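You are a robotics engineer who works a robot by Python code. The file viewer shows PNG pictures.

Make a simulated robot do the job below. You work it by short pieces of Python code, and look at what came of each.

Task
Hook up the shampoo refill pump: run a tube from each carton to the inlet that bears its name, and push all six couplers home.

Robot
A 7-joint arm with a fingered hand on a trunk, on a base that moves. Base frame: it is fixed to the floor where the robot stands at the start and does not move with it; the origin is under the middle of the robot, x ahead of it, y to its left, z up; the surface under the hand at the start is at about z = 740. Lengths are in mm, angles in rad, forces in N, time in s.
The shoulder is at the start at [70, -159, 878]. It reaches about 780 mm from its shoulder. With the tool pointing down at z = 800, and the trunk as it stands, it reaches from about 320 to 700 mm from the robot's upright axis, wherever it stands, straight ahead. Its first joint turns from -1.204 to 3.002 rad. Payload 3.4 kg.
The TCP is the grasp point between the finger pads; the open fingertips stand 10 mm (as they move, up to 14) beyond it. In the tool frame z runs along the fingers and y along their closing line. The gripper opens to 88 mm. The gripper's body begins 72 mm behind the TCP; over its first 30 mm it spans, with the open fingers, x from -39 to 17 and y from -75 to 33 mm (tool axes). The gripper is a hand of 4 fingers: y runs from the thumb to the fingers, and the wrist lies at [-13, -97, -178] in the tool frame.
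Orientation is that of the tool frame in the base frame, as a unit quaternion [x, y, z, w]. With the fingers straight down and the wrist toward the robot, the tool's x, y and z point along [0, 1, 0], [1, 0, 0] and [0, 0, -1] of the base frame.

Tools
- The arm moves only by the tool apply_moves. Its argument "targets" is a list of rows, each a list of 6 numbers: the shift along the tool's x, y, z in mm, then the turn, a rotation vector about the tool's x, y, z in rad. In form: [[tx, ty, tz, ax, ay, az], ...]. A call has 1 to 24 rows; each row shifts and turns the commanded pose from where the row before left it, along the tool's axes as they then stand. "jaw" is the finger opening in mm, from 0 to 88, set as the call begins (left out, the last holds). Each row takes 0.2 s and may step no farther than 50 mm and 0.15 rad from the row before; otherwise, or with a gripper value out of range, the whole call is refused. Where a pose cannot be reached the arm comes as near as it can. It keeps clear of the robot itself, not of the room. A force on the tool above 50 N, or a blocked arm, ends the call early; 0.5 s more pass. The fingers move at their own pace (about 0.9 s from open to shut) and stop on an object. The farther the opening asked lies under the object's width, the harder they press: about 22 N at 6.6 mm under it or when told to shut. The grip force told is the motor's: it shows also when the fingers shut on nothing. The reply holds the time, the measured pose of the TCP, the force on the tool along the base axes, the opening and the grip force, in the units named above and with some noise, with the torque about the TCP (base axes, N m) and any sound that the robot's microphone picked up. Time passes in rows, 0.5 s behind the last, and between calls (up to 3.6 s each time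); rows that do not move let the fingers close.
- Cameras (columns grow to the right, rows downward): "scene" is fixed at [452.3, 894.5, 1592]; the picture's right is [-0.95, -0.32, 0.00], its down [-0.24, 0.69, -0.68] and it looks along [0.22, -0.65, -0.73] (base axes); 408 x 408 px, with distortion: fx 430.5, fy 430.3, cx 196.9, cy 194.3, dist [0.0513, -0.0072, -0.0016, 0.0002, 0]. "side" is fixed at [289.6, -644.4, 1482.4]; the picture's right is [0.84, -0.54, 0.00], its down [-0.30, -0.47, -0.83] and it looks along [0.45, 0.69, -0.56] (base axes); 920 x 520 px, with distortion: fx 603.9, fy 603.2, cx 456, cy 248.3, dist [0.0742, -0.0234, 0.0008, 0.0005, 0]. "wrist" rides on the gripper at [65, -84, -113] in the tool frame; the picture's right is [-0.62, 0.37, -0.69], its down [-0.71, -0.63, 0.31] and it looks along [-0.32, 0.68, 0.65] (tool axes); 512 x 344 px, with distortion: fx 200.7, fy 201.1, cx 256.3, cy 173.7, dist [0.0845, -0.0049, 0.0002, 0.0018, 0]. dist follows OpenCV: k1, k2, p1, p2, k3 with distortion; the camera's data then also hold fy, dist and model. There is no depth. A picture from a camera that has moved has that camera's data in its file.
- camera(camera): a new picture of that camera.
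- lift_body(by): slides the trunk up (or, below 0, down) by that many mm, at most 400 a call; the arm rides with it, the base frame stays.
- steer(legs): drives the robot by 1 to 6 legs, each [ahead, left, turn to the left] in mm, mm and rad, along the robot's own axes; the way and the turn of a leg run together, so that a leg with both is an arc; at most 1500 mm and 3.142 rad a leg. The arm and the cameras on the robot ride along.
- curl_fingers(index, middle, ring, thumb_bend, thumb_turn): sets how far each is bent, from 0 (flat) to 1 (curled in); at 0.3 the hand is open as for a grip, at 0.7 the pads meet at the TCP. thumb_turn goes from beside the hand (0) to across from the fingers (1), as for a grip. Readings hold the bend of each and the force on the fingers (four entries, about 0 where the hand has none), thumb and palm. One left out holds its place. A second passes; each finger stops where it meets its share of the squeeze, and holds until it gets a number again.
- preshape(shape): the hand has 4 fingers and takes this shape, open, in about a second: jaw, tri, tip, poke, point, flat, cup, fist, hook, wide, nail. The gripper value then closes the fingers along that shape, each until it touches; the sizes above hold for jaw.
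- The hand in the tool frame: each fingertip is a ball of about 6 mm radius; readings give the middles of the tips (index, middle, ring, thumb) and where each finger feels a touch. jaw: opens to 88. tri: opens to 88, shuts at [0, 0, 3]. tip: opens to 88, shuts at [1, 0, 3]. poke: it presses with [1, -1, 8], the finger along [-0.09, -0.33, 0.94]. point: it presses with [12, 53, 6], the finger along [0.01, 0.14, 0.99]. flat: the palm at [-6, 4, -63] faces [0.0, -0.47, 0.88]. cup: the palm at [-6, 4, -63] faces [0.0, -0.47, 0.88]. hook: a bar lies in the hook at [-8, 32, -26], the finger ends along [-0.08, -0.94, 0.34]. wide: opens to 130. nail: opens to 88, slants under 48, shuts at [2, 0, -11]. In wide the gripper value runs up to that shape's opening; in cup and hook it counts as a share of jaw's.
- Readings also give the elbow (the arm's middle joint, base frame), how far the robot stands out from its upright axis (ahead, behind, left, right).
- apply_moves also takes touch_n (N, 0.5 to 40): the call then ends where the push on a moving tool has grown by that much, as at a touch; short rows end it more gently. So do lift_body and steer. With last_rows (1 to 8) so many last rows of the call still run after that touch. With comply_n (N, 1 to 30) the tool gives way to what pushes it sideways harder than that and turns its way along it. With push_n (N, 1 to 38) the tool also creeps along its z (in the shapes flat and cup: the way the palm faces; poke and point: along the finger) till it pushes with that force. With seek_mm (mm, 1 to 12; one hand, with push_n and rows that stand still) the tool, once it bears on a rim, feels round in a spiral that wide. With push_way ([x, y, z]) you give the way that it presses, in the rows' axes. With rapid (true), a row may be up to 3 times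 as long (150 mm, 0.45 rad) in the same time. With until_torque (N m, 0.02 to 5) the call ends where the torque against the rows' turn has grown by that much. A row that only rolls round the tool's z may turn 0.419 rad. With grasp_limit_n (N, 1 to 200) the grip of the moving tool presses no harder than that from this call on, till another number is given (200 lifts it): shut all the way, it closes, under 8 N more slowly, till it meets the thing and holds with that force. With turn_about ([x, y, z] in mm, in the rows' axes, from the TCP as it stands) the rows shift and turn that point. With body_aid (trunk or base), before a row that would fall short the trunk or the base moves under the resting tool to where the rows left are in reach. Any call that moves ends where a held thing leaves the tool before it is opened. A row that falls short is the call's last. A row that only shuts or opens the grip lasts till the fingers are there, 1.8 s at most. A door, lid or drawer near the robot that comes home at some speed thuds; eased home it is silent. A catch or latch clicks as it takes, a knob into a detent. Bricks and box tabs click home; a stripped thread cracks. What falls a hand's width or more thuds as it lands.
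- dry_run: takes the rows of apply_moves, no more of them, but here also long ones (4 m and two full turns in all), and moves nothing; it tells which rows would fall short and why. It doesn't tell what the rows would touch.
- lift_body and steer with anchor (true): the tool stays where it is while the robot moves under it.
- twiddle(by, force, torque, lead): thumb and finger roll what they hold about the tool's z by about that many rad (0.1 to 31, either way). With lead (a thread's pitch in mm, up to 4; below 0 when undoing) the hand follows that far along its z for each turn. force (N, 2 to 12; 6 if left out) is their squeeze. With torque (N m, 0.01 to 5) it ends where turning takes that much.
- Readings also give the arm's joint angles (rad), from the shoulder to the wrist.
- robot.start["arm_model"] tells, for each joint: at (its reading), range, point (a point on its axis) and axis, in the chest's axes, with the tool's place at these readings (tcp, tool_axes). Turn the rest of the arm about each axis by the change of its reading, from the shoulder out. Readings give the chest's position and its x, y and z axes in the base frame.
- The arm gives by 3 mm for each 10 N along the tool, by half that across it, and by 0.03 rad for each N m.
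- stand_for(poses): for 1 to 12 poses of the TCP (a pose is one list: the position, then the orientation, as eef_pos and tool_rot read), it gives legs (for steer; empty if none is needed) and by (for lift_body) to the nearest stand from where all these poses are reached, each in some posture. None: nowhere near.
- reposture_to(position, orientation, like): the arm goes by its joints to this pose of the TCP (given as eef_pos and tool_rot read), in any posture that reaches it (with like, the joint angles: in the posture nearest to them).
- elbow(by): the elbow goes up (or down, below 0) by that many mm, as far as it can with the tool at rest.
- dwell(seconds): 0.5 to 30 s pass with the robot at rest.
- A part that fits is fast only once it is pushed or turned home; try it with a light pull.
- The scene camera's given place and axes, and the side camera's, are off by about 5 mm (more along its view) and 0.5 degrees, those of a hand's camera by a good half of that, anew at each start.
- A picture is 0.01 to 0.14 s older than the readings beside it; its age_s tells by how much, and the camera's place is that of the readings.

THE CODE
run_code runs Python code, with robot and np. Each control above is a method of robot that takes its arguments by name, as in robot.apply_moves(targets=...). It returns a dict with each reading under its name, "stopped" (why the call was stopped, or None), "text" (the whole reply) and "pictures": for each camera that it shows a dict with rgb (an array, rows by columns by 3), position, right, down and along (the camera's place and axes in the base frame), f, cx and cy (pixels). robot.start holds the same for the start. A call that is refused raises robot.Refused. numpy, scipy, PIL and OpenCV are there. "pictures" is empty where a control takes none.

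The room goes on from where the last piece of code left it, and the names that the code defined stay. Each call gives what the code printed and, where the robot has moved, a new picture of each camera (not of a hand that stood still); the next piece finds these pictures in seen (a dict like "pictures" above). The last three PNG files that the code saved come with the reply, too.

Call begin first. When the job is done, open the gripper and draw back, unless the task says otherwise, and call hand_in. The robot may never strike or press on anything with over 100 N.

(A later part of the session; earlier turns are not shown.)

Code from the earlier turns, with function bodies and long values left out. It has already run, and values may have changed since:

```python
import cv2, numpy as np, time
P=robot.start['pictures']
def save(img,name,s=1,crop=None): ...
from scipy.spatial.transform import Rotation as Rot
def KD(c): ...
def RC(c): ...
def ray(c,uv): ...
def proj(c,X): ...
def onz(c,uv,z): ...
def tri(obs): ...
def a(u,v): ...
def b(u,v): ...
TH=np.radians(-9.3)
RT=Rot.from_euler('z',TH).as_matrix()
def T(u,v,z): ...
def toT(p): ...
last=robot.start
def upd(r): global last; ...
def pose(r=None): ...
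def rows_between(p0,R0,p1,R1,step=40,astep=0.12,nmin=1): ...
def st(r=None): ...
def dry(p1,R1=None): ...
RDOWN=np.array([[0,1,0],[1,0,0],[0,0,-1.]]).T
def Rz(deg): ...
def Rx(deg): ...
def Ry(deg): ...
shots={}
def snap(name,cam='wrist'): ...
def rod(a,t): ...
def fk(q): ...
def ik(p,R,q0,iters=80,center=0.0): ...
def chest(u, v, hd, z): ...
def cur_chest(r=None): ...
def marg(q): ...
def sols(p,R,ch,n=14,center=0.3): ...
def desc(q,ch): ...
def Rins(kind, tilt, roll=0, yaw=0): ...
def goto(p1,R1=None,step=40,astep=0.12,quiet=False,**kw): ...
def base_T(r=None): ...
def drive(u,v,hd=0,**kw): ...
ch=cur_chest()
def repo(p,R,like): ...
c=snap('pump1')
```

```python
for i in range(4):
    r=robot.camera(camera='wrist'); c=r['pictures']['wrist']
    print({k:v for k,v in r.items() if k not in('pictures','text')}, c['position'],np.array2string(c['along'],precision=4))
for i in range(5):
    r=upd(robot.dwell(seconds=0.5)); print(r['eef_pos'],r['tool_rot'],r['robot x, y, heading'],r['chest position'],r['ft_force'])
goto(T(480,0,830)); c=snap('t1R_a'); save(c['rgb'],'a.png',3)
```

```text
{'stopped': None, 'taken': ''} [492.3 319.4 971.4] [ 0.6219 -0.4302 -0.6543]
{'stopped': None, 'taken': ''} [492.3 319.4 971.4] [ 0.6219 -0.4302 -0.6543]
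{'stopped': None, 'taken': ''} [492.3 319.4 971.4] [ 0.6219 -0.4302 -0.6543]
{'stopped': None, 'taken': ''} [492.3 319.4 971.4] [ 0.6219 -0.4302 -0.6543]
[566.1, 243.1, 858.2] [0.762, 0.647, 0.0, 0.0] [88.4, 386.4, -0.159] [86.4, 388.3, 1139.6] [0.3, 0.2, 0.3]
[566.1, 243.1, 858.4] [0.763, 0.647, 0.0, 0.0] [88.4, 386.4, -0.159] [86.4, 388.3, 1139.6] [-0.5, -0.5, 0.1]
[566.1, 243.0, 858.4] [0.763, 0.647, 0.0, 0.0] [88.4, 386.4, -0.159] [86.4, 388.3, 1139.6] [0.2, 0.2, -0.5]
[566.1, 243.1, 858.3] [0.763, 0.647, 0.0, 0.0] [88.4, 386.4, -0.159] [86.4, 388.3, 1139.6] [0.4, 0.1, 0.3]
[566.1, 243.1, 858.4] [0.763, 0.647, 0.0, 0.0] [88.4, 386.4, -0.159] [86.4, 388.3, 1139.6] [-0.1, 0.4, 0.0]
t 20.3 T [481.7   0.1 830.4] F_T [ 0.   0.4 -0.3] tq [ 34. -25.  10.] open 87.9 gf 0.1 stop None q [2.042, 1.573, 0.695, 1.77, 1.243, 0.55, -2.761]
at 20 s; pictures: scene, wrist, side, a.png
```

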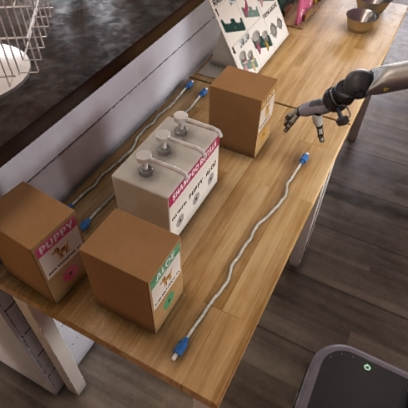

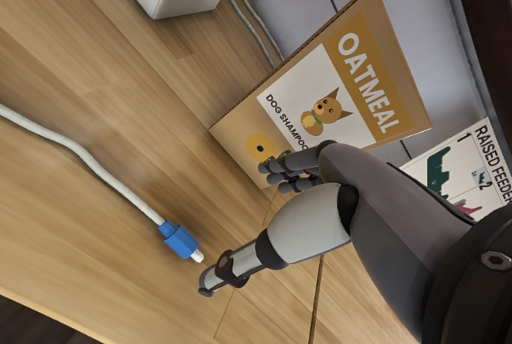

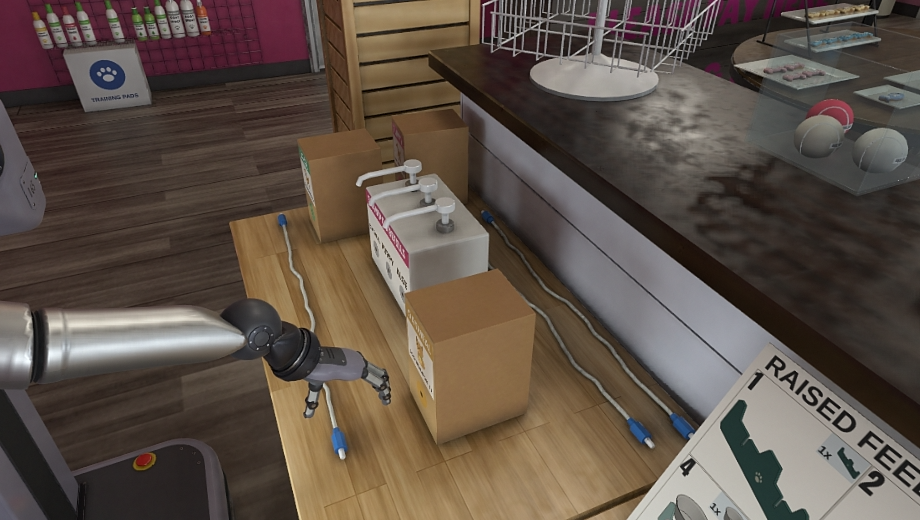

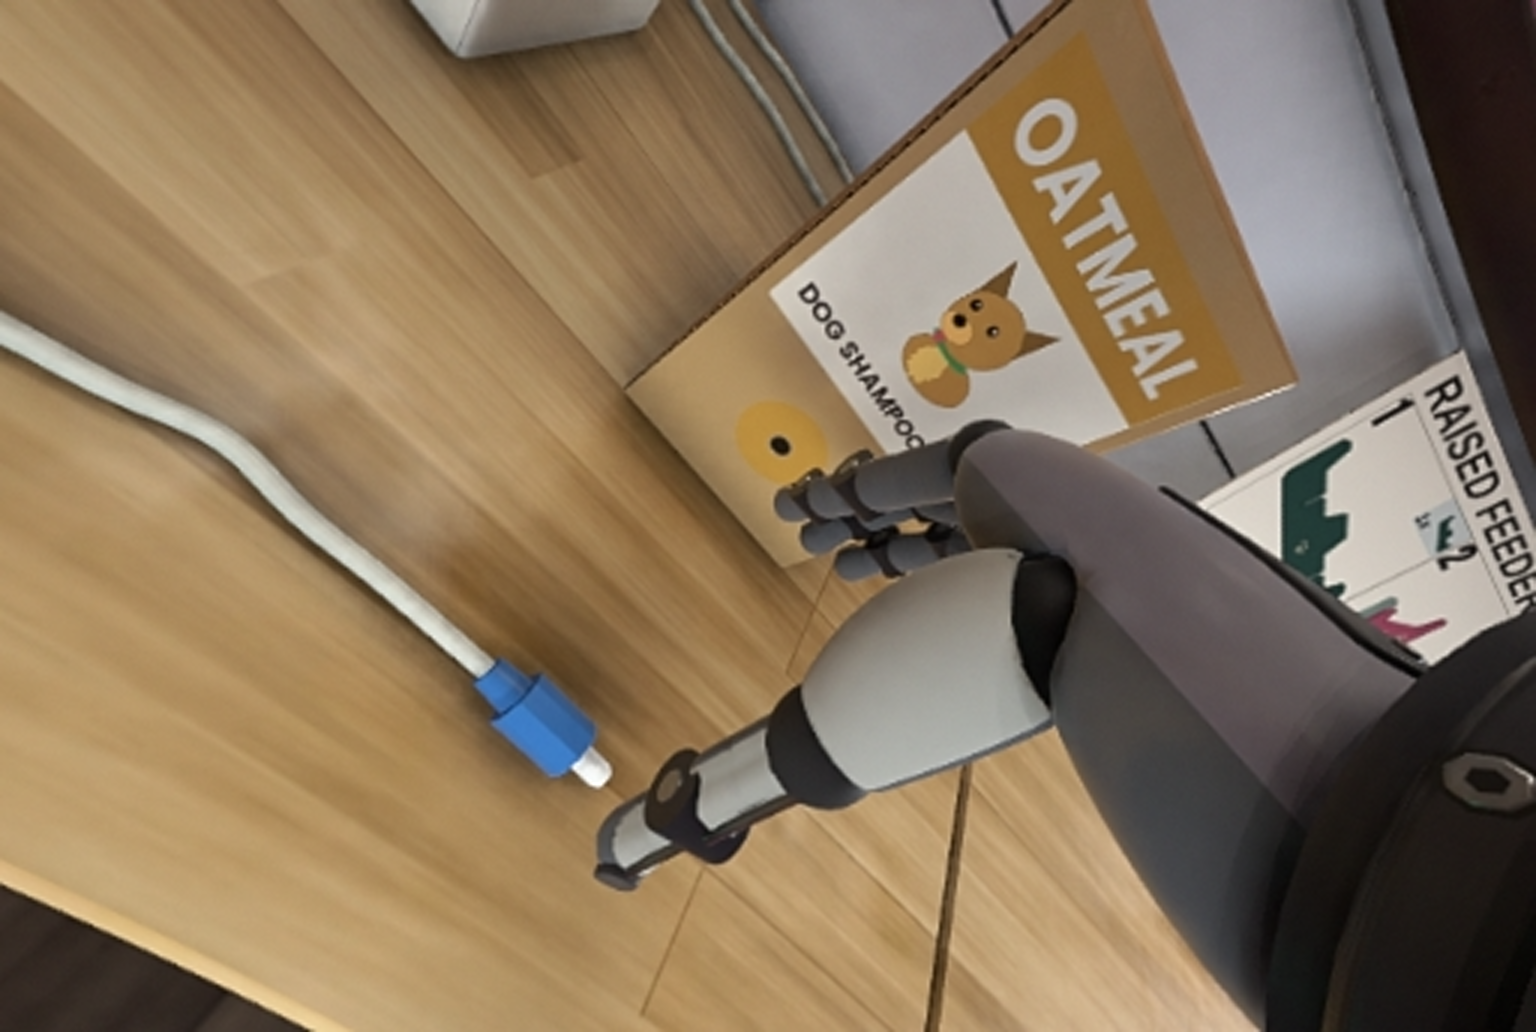

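```python
def snap(name,cam='wrist'):
    c=robot.camera(camera=cam)['pictures'][cam]; c['tp'],c['tR']=pose(); shots[name]=c; return c
def settle(): return upd(robot.dwell(seconds=0.5))
def view(name,p,R):
    t=dry(p,R)
    if 'fall short' in t.split('\n')[0] and not t.startswith('no '): print(name,t.split('\n')[0]); return None
    goto(p,R,quiet=True); settle(); st(); return snap(name)
print(dry(T(480,100,860),RT@RDOWN))
settle();snap('c0')
view('c1',T(480,100,860),RT@RDOWN)
view('c2',T(500,120,860),RT@Rz(35)@RDOWN)
view('c3',T(520,220,850),RT@Rz(35)@Ry(-20)@RDOWN)
view('c4',T(540,260,840),RT@Rz(60)@RDOWN)
view('c5',T(540,300,840),RT@Rz(10)@Ry(-30)@RDOWN)
view('c6',T(540,360,840),RT@Rz(-30)@RDOWN)
def sheet(names,fn,cols=3,s=1):
    ims=[shots[n]['rgb'] for n in names if n in shots]
    while len(ims)%cols: ims.append(np.zeros_like(ims[0]))
    save(np.vstack([np.hstack(ims[i:i+cols]) for i in range(0,len(ims),cols)]),fn,s)
sheet(['c%d'%i for i in range(1,7)],'a.png')
```

```text
every row is in reach
fingertips at the last pose, as now bent (base frame): [[540.0, 17.0, 857.0], [538.0, 3.0, 856.0], [536.0, -11.0, 859.0], [441.0, 28.0, 858.0]]
t 22.4 T [478.3  97.9 859.5] F_T [ 0.4 -0.3 -0.5] tq [-15.  28. -10.] open 87.9 gf 0.0 stop None q [2.073, 1.496, 0.714, 2.061, 0.929, 0.742, -2.281]
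t 25.7 T [501.5 121.7 858.9] F_T [-0.2 -0.2  0.2] tq [-16.  38.  10.] open 87.9 gf 0.0 stop None q [2.389, 0.67, -0.141, 1.813, 0.925, -0.314, -2.121]
t 27.5 T [521.3 220.1 849.4] F_T [-0.6  0.9 -0.3] tq [-21.   7. -10.] open 87.9 gf 0.0 stop None q [1.614, 1.288, 1.002, 1.96, 0.618, 0.131, -2.344]
t 29.5 T [538.7 259.2 841.3] F_T [-0.2  1.2 -0.5] tq [ 8. 11.  0.] open 87.9 gf 0.1 stop None q [2.14, 0.382, 0.127, 1.641, 0.812, -0.442, -2.068]
t 32.4 T [540.1 301.5 841.1] F_T [-0.1 -0.2 -0.4] tq [-2. 10. 20.] open 87.9 gf 0.1 stop None q [1.056, 1.005, 1.478, 2.075, -0.241, 0.927, -1.473]
t 34.9 T [540.9 360.  837.6] F_T [ 0.  -0.2 -1.1] tq [  3. -20.  20.] open 87.9 gf 0.0 stop None q [1.127, 0.496, 1.707, 1.751, 0.534, 1.67, -1.422]
at 35 s; pictures: scene, wrist, side, a.png
```

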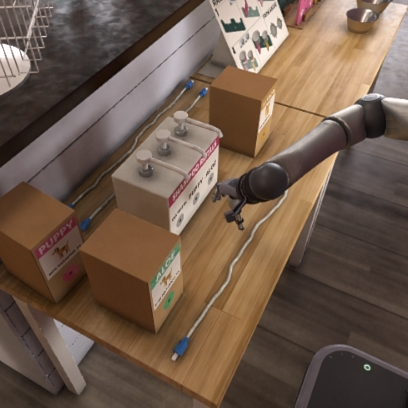

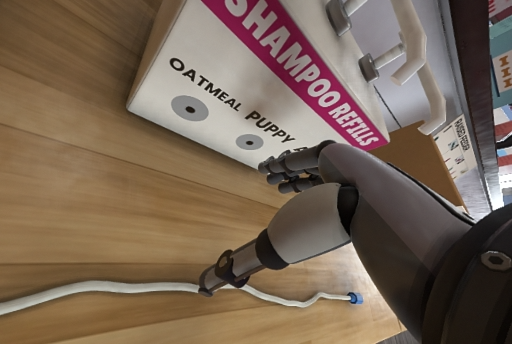

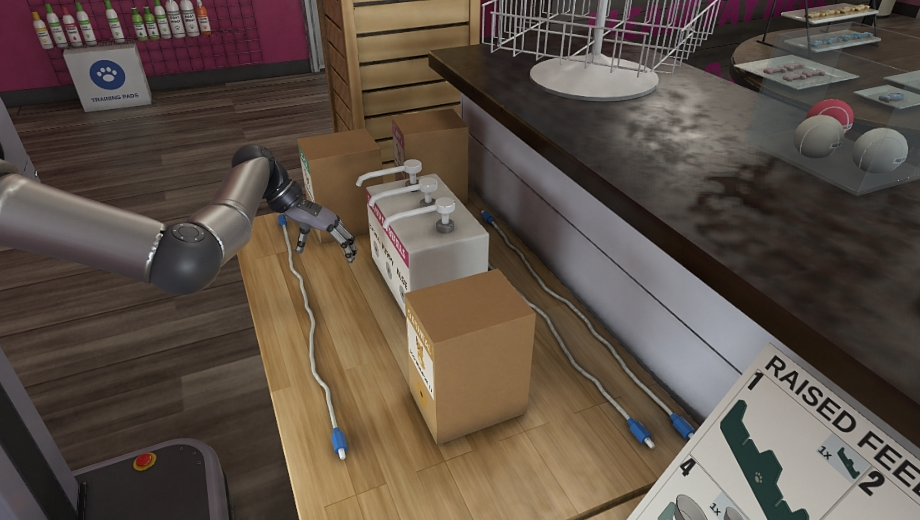

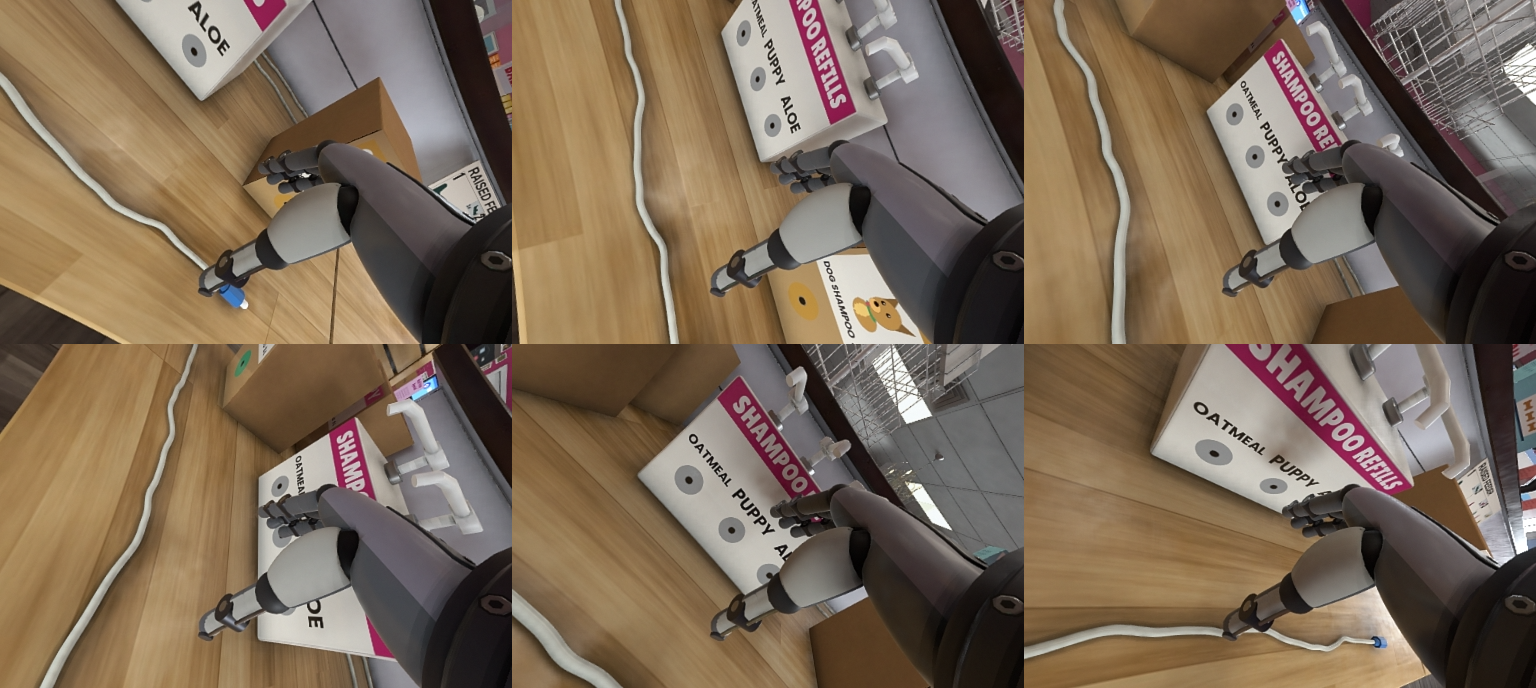

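```python
from scipy.optimize import least_squares
ports={'i_oat':T(646,396,801),'i_pup':T(646,316,801),'i_aloe':T(646,236,801),'c_oat':T(594,1.5,801),'c_aloe':T(561,590,800),'c_pup':T(783,632,800)}
def findhole(c,X,win=9,dbg=None):
    uv=proj(c,X)[0]; H,W=c['rgb'].shape[:2]
    if ((X-c['position'])@c['along'])<20 or not(12<uv[0]<W-12 and 12<uv[1]<H-12): return None
    g=c['rgb'].astype(float).max(2); gb=cv2.GaussianBlur(g,(0,0),1.2)
    x0,y0=int(round(uv[0])),int(round(uv[1]))
    sub=gb[y0-win:y0+win+1,x0-win:x0+win+1]; iy,ix=np.unravel_index(sub.argmin(),sub.shape); x1,y1=x0-win+ix,y0-win+iy
    rad=200*9/np.linalg.norm(X-c['position']); w=int(np.ceil(rad))+1
    if not(w<=x1<W-w and w<=y1<H-w): return None
    s=g[y1-w:y1+w+1,x1-w:x1+w+1]; yy,xx=np.mgrid[-w:w+1,-w:w+1]; m=(xx**2+yy**2)<=rad**2
    bg=np.percentile(s[m],70); lo=s[m].min(); wt=np.clip((bg-s)/(bg-lo+1e-6)-0.25,0,0.6)*m
    return np.array([x1+(wt*xx).sum()/wt.sum(),y1+(wt*yy).sum()/wt.sum()])
obs=[];tiles=[]
for n in shots:
    for k,X in ports.items():
        uv=findhole(shots[n],X)
        if uv is None: continue
        im=cv2.getRectSubPix(np.ascontiguousarray(shots[n]['rgb']),(31,31),tuple(map(float,uv))); im=cv2.resize(im,None,fx=5,fy=5,interpolation=cv2.INTER_CUBIC)
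        cv2.circle(im,(77,77),2,(255,0,0),-1); cv2.putText(im,'%d %s %s'%(len(obs),n,k),(2,12),0,0.45,(255,0,0),1)
        obs.append((n,k,uv)); tiles.append(im)
while len(tiles)%9: tiles.append(np.zeros_like(tiles[0]))
save(np.vstack([np.hstack(tiles[i:i+9]) for i in range(0,len(tiles),9)]),'a.png')
```

```text
at 35 s; pictures: a.png
```

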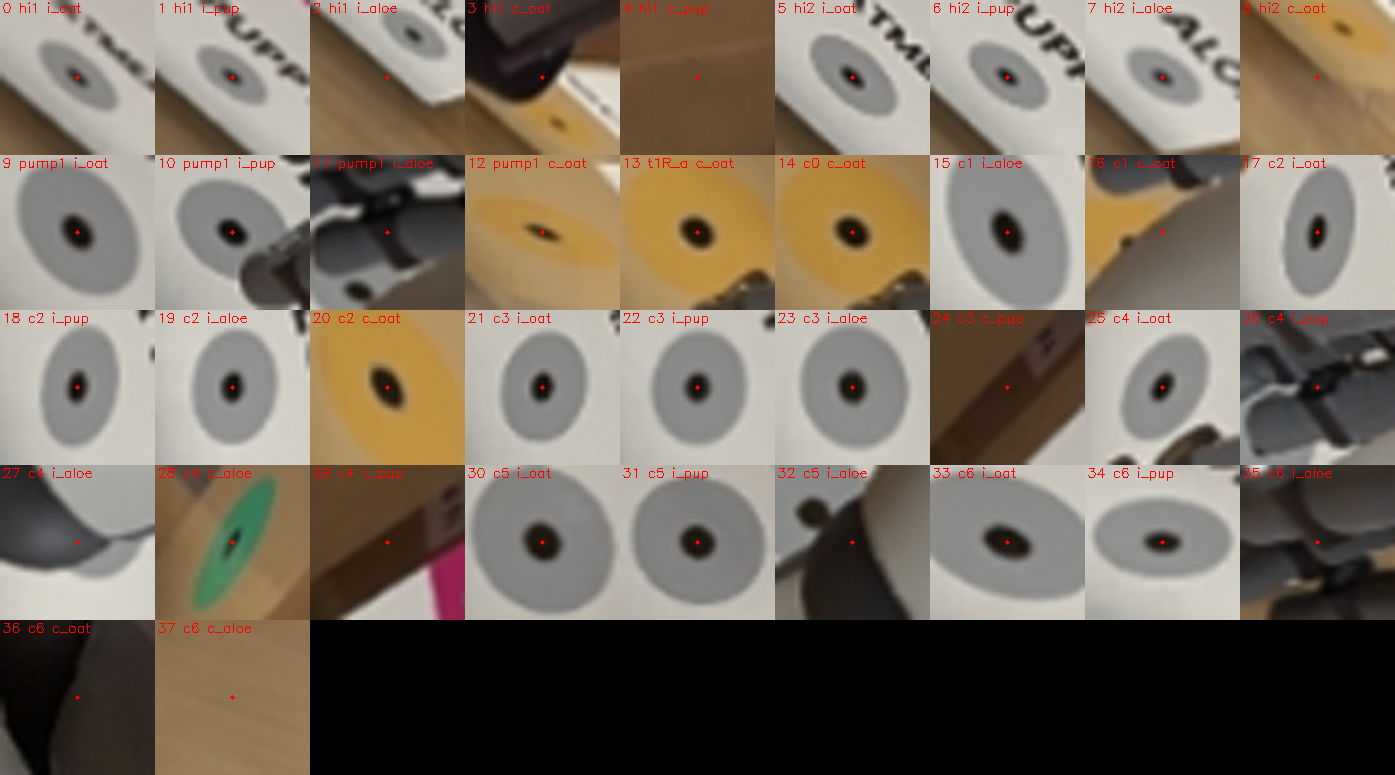

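```python
good=[obs[i] for i in [0,1,5,6,7,9,10,12,13,14,15,17,18,19,20,21,22,23,25,28,30,31,33,34]]
# nominal mount
Ms=[];ts=[]
for n,c in shots.items():
    if 'tR' in c and n.startswith('c'):
        Ms.append(RC(c)@c['tR']); ts.append(c['tR'].T@(c['position']-c['tp']))
MN=Rot.from_matrix(Ms).mean().as_matrix(); tN=np.mean(ts,0); print(np.array2string(MN,precision=4),tN,np.std(ts,0))
def corr(c,x):
    d=dict(c); R=RC(c); d['position']=c['position']+R.T@x[:3]; R2=Rot.from_rotvec(x[3:6]).as_matrix()@R
    d['right'],d['down'],d['along']=R2; return d
def fit(good,keys):
    def res(x):
        o=[]
        for n,k,uv in good:
            i=keys.index(k); o+=list(proj(corr(shots[n],x),x[6+3*i:9+3*i])[0]-uv)
        o+=list(x[:3]/3*0.3)+list(x[3:6]/0.006*0.3)
        for i,k in enumerate(keys): o+=list((x[6+3*i:9+3*i]-ports[k])/8*0.3)
        return np.array(o)
    s=least_squares(res,np.r_[np.zeros(6),np.concatenate([ports[k] for k in keys])],x_scale=np.r_[1,1,1,.003,.003,.003,np.ones(3*len(keys))])
    sd=np.sqrt(np.diag(np.linalg.inv(s.jac.T@s.jac)))*0.3
    print('cam',s.x[:3],sd[:3],np.degrees(s.x[3:6]).round(2).tolist(),np.degrees(sd[3:6]).round(2).tolist(),'rms',np.sqrt(np.mean(s.fun[:2*len(good)]**2)))
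    for i,k in enumerate(keys): print(k,toT(s.x[6+3*i:9+3*i]),sd[6+3*i:9+3*i])
    print(np.round(s.fun[:2*len(good)],1))
    return s.x
xc=fit(good,['i_oat','i_pup','i_aloe','c_oat','c_aloe'])
```

```text
[[-0.6202  0.3685 -0.6925]
 [-0.7144 -0.6301  0.3044]
 [-0.3242  0.6835  0.654 ]] [  64.8  -84.4 -113.7] [0.6 0.9 0.7]
cam [1.2 0.9 2.2] [0.9 0.7 0.6] [-0.03, -0.1, 0.47] [0.1, 0.09, 0.06] rms 0.30546340306979636
i_oat [645.3 396.  790.9] [0.4 0.4 0.9]
i_pup [645.5 316.  791. ] [0.4 0.4 0.9]
i_aloe [646.2 235.9 790.7] [0.8 0.4 1. ]
c_oat [593.6   2.  791.5] [0.8 0.6 1.1]
c_aloe [559.6 587.3 792.9] [3.4 6.6 3.2]
[ 0.1  0.1 -0.  -0.  -0.1  0.1 -0.1  0.1  0.   0.2  0.6 -0.6  0.6 -0.4  0.4 -0.1 -0.   0.2  0.1  0.2  0.2 -0.6 -0.1  0.  -0.1  0.1 -0.   0.2 -0.1
 -0.4 -0.2 -0.1 -0.2  0.2 -0.4  0.5 -0.7  0.3  0.  -0.   0.5 -0.2  0.4 -0.1 -0.5  0.3 -0.5  0.3]
at 35 s; pictures: none, as the robot has not moved
```

```python
for n,c in shots.items():
    if 'tR' in c:
        M=RC(c)@c['tR']; print(n,c['tR'].T@(c['position']-c['tp']),np.degrees(Rot.from_matrix(M@MN.T).as_rotvec()).round(2).tolist())
c=P['wrist'];p,R=pose(robot.start);print(R.T@(c['position']-p))
c=seen['wrist'];p,R=pose();print(R.T@(c['position']-p), c['position'],shots['c6']['position'])
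settle();c=snap('tmp');print(last['eef_pos'],c['position'],c['tR'].T@(c['position']-c['tp']))
```

```text
c0 [  65.2  -84.2 -114.8] [-0.09, 0.11, 0.04]
c1 [  64.3  -83.7 -114. ] [0.02, 0.05, -0.06]
c2 [  64.2  -84.9 -113.3] [0.02, 0.05, -0.01]
c3 [  65.9  -86.  -113.6] [-0.03, -0.18, 0.1]
c4 [  64.9  -83.8 -113.8] [0.12, -0.02, 0.05]
c5 [  64.7  -85.3 -112.4] [0.01, 0.02, -0.02]
c6 [  64.2  -83.2 -114.3] [-0.06, -0.04, -0.1]
[  64.1  -83.5 -113.4]
[  64.2  -83.2 -114.3] [568.  370.5 951.6] [568.  370.5 951.6]
[592.0, 267.7, 837.6] [568.  370.4 951.6] [  64.4  -83.  -114.4]
at 35 s; pictures: scene, wrist, side
```

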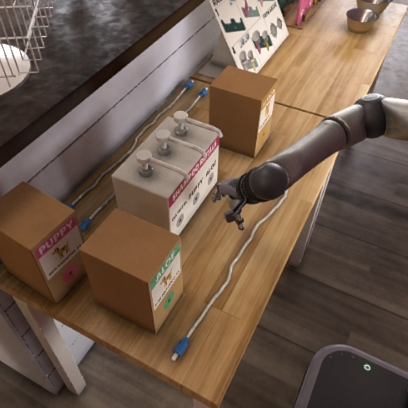

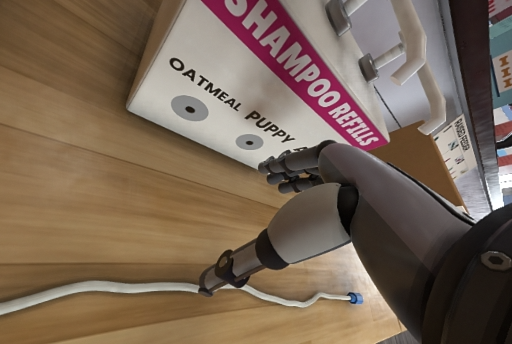

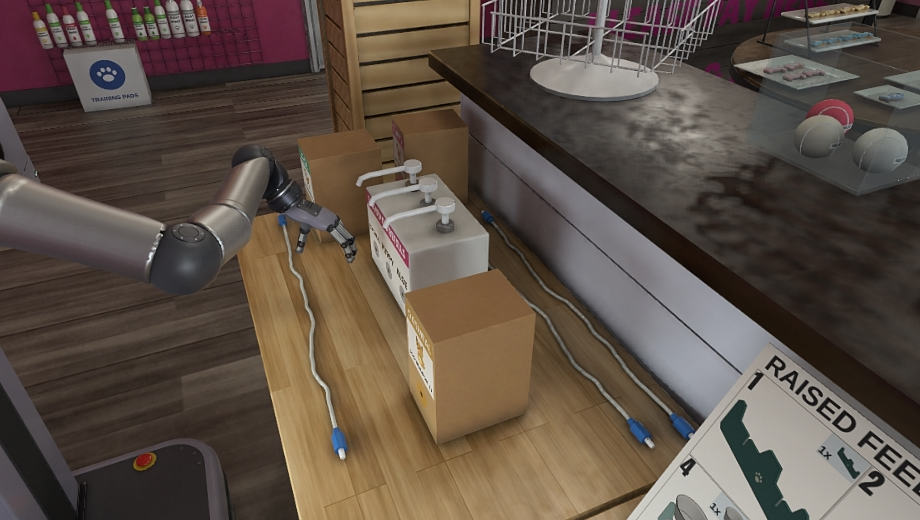

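```python
g2=[o for o in good if o[0].startswith('c')]
keys=['i_oat','i_pup','i_aloe','c_oat','c_aloe']
x1=fit(g2,keys)
bk=dict(shots)
for n in bk:
    c=bk[n]
    if 'tR' in c:
        d=dict(c); d['position']=c['tp']+c['tR']@tN; d['right'],d['down'],d['along']=MN@c['tR'].T; shots[n]=d
x2=fit(g2,keys)
shots.update(bk)
```

```text
cam [-1.   1.8  2.6] [1.6 1.  0.7] [-0.0, -0.05, 0.27] [0.18, 0.22, 0.09] rms 0.19067525700922383
i_oat [645.7 396.6 788.4] [0.6 0.6 1.2]
i_pup [645.5 316.5 788.4] [0.5 0.6 1.1]
i_aloe [645.  236.1 788.6] [1.9 0.6 1.6]
c_oat [586.7   4.6 793.8] [2.9 1.9 2.3]
c_aloe [559.1 586.7 791.1] [3.4 6.6 3.2]
[-0.1  0.   0.1 -0.2  0.   0.1 -0.  -0.1 -0.  -0.1  0.1 -0.  -0.  -0.  -0.1  0.1 -0.1  0.4 -0.3 -0.1  0.  -0.   0.5 -0.1  0.5 -0.  -0.3  0.1 -0.4
  0.1]
cam [ 2.9 -2.4 -0.2] [1.6 1.  0.7] [0.28, 0.15, 0.2] [0.18, 0.23, 0.09] rms 0.1821637201598498
i_oat [646.1 398.2 793.2] [0.6 0.6 1.2]
i_pup [645.8 317.9 793.2] [0.5 0.6 1.1]
i_aloe [643.4 236.9 794.6] [1.9 0.6 1.6]
c_oat [592.2   3.2 794.2] [2.9 1.9 2.4]
c_aloe [558.9 588.6 795.3] [3.4 6.6 3.3]
[-0.  -0.   0.1 -0.2 -0.2  0.2 -0.1  0.3 -0.3  0.2  0.   0.  -0.  -0.5 -0.  -0.3  0.1  0.   0.4 -0.1  0.  -0.   0.   0.3 -0.2 -0.1 -0.   0.   0.2
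 -0. ]
at 35 s; pictures: none, as the robot has not moved
```

```python
# obstacles in table frame: (centre u,v, half u, half v, z0, z1, yaw deg)
OB={'oat':[667,2,73,56,740,941,0],'aloe':[634,589,74,56,740,941,0],'pup':[856,624,73,56,740,941,-6],
'pump':[719,316,74,121,740,911,0],'spout':[685,316,68,95,911,968,0],'wall':[1070,0,103,1500,0,1060,0],'counter':[1130,0,210,1500,1000,1065,0],
'sign':[860,-520,100,230,740,1050,0],'table':[680,0,290,712,680,740,0]}
def sdf(Pt,o):
    d=(Pt-np.array([o[0],o[1],(o[4]+o[5])/2]))@Rz(o[6]); q=np.abs(d)-np.array([o[2],o[3],(o[5]-o[4])/2])
    return np.linalg.norm(np.maximum(q,0),axis=1)+np.minimum(q.max(1),0)
def hand_spheres(op=88):
    h=op/2+6;S=[]
    for x in (5,-9,-23):
        for f in np.linspace(0,1,5): S.append([x+f*(2 if x>0 else -4),h+(max(h,38)+4-h)*np.sin(f*2.2)*1.0-f*f*max(h-28,0),2-f*65,7+3*f,0])
    for f in np.linspace(0,1,5): S.append([0,-h+(h-45)*f,1-f*70,8+9*f,1])
    for x in (-22,3):
        for y,z in ((15,-75),(-10,-88),(-35,-95),(-55,-95)): S.append([x,y,z,18,2])
    S+= [[-13,-48,-120,38,3],[-13,-64,-135,48,3],[-13,-97,-178,55,3],[65,-88,-117,26,4],[40,-85,-130,22,4]]
    return np.array(S,float)
PART=['fing','thumb','palm','wrist','cam','forearm','upper']
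def clear(p,R,op=88,q=None,ch=None,skip=(),top=4):
    S=hand_spheres(op);Pt=(S[:,:3]@R.T+p);rad=S[:,3];pi=S[:,4].astype(int)
    if q is not None:
        c,Rc=ch or cur_chest();ps=fk(q)[2]@Rc.T+c
        for (i,j,r_,k) in ((3,5,52,5),(1,3,62,6)):
            L=np.linspace(ps[i],ps[j],8);Pt=np.vstack([Pt,L]);rad=np.r_[rad,np.full(8,r_)];pi=np.r_[pi,np.full(8,k)]
    Pt=Pt@RT;out=[]
    for k,o in OB.items():
        if k in skip: continue
        d=sdf(Pt,o)-rad;i=d.argmin();out.append((round(float(d[i])),k,PART[pi[i]]))
    return sorted(out)[:top]
def pathclear(p1,R1=None,op=88,skip=()):
    p0,R0=pose();R1=R0 if R1 is None else R1;rv=Rot.from_matrix(R0.T@R1).as_rotvec();best=None
    for f in np.linspace(0,1,15):
        c=clear(p0+(p1-p0)*f,R0@Rot.from_rotvec(rv*f).as_matrix(),op,skip=skip,top=1)[0]
        if best is None or c<best[0]: best=(c,round(f,2))
    return best
print(clear(*pose(),q=last['joint angles']))
def go(p,R=None,op=None,mn=8,skip=(),**kw):
    pc=pathclear(p,R,op or last['opening'],skip)
    if pc[0][0]<mn: raise RuntimeError('clearance %s'%(pc,))
    t=dry(p,R)
    if not t.startswith('every row'): raise RuntimeError(t.split('\n')[0])
    return goto(p,R,**kw)
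go(T(520,330,870),RT@RDOWN)
go(T(520,330,1040),RT@RDOWN)
drive(90,720,0); st()
```

```text
[(36, 'spout', 'fing'), (50, 'pump', 'fing'), (71, 'aloe', 'cam'), (88, 'table', 'thumb')]
t 36.8 T [519.5 328.9 870. ] F_T [0.2 0.  0. ] tq [-16.  38. -20.] open 87.9 gf 0.1 stop None q [1.206, 0.813, 1.696, 2.03, 0.667, 1.337, -1.861]
t 38.4 T [ 520.   330.6 1040.8] F_T [ 0.3  0.1 -0.6] tq [ 5. 31.  0.] open 87.9 gf 0.2 stop None q [1.463, 0.768, 1.948, 2.028, 1.026, 1.637, -2.002]
base [ 90.5 724.   -0. ] None
t 40.9 T [ 589.1  653.7 1040.9] F_T [-0.2 -0.   0.3] tq [-10.  -2. -20.] open 87.9 gf 0.1 stop None q [1.463, 0.768, 1.948, 2.028, 1.026, 1.635, -2.002]
at 41 s; pictures: scene, wrist, side
```

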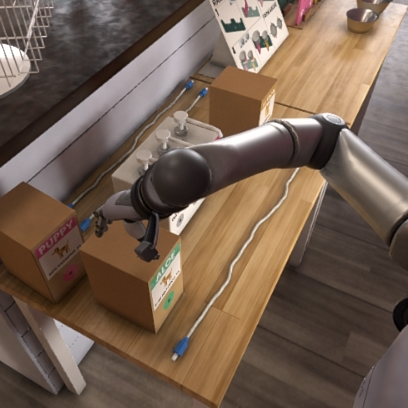

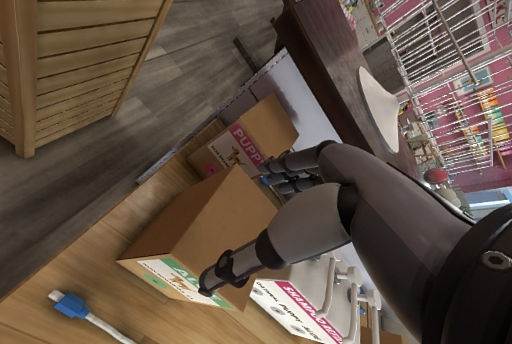

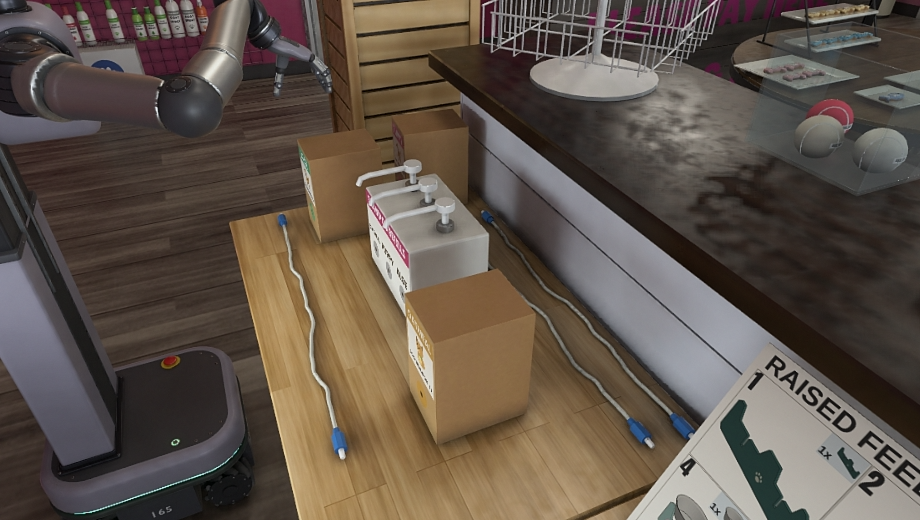

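```python
settle();c=snap('L0')
print('slat stand corners',toT(onz(c,(25,156),0)),toT(onz(c,(113,118),0)))
go(T(720,700,1020));settle();snap('L1')
go(T(700,740,980),RT@Rz(-15)@RDOWN);settle();snap('L2')
go(T(690,740,880),RT@Rz(0)@RDOWN);settle();snap('L3')
sheet(['L0','L1','L2','L3'],'a.png',2,1.7)
```

```text
slat stand corners [ 787.3 1047.     0. ] [1154.3 1033.6    0. ]
t 42.8 T [ 718.3  701.2 1020.4] F_T [-0.4  0.6  0.7] tq [-28. -15.  40.] open 87.9 gf 0.1 stop None q [1.501, 0.391, 1.868, 1.335, 0.939, 1.417, -2.246]
t 44.5 T [700.8 740.8 979.5] F_T [ 0.5  0.2 -0.1] tq [21. -7. 30.] open 87.9 gf 0.0 stop None q [1.466, 0.258, 1.778, 1.325, 0.806, 1.539, -1.871]
t 46.2 T [689.5 739.7 882.2] F_T [-0.4  0.  -0.1] tq [  3. -20.  10.] open 87.9 gf 0.1 stop None q [1.299, 0.365, 1.684, 1.419, 0.733, 1.239, -1.997]
at 47 s; pictures: scene, wrist, side, a.png
```

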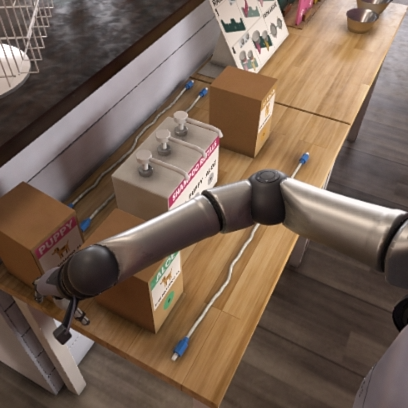

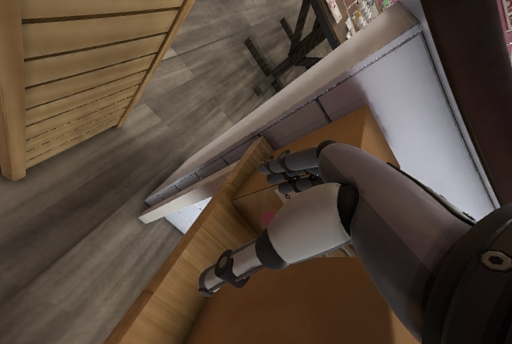

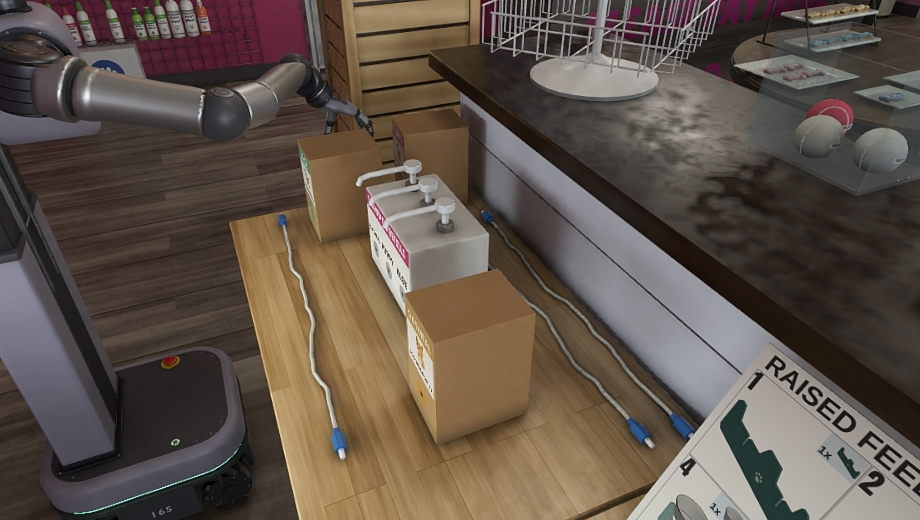

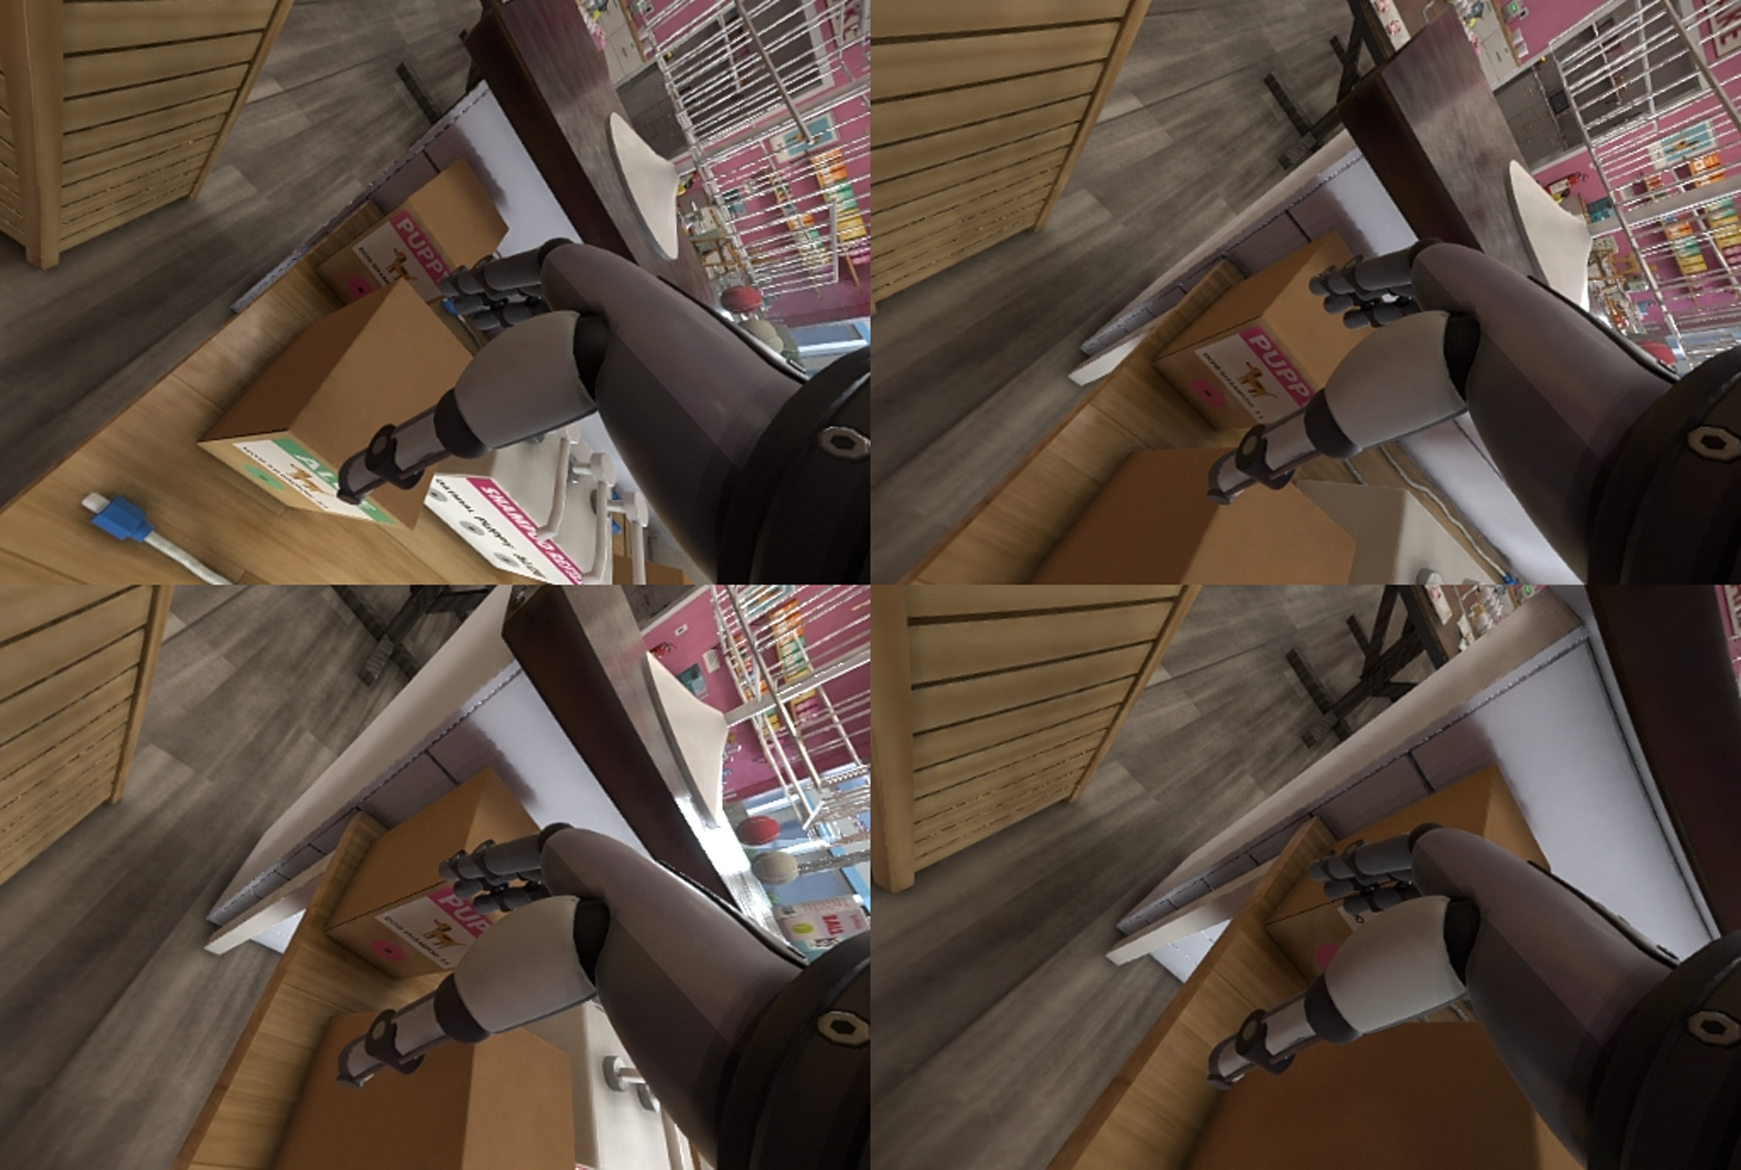

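```python
print(clear(*pose(),q=last['joint angles']))
go(T(660,740,1030))
XC=xc[:6].copy()
def C(n): return corr(shots[n],XC)
def sp(n,u,v):
    i=['L0','L1','L2','L3'].index(n); return C(n),((u+.5)/1.7-.5-512*(i%2),(v+.5)/1.7-.5-344*(i//2))
def show(nm,o):
    X,e=tri(o); print(nm,toT(X),e); return X
show('pup port',[sp('L0',361,290),sp('L1',1208,393),sp('L2',388,951)])
show('pup FL bot',[sp('L0',317,268),sp('L1',1157,363),sp('L2',328,936),sp('L3',1269,924)])
show('pup BL top',[sp('L0',463,159),sp('L1',1336,236),sp('L2',490,770),sp('L3',1494,765)])
show('aloe BL top',[sp('L0',403,279),sp('L1',1238,450)])
print('aloe BL bot',toT(onz(*sp('L1',1127,452),740)),toT(onz(*sp('L2',341,1012),740)),'aloe FL bot',toT(onz(*sp('L0',198,440),740)))
print('pup FR bot',toT(onz(*sp('L2',396,977),740)),toT(onz(*sp('L1',1222,428),740)),'pup FL bot',toT(onz(*sp('L2',328,936),740)),toT(onz(*sp('L1',1157,363),740)))
show('counter corner low',[sp('L0',466,42),sp('L1',1338,108),sp('L2',502,631)])
show('counter corner top',[sp('L0',497,6),sp('L1',1372,78),sp('L2',541,586)])
show('table BL',[sp('L1',1224,258),sp('L2',358,810),sp('L3',1313,817)])
save(shots['L1']['rgb'],'a.png',5,(130,120,330,300))
save(shots['L2']['rgb'],'b.png',5,(170,90,370,270))
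```

```text
[(49, 'pup', 'fing'), (57, 'aloe', 'palm'), (134, 'table', 'fing'), (175, 'spout', 'upper')]
t 48.1 T [ 660.6  737.1 1031.1] F_T [0.9 0.1 0.2] tq [ -8. -11.  20.] open 87.9 gf 0.1 stop None q [1.557, 0.41, 1.817, 1.585, 0.972, 1.532, -2.037]
pup port [780.3 633.5 790.5] [0.6 1.7 1.3]
pup FL bot [782.6 688.8 752.5] [1.4 3.8 4.6 3.2]
pup BL top [931.7 674.5 938.6] [1.2 2.6 0.3 2.8]
aloe BL top [708.3 647.9 936.6] [3.7 3.7]
aloe BL bot [710.1 648.7 740. ] [716.9 634.6 740. ] aloe FL bot [563.3 646.6 740. ]
pup FR bot [778.1 578.6 740. ] [783.5 573.8 740. ] pup FL bot [783.2 682.4 740. ] [791.4 684.9 740. ]
counter corner low [ 917.   763.3 1016.8] [1.  1.3 0.5]
counter corner top [ 923.7  764.3 1048.2] [4.1 1.6 2.6]
table BL [971.1 711.2 731.1] [1.7 1.8 1.3]
at 48 s; pictures: scene, wrist, side, a.png, b.png
```

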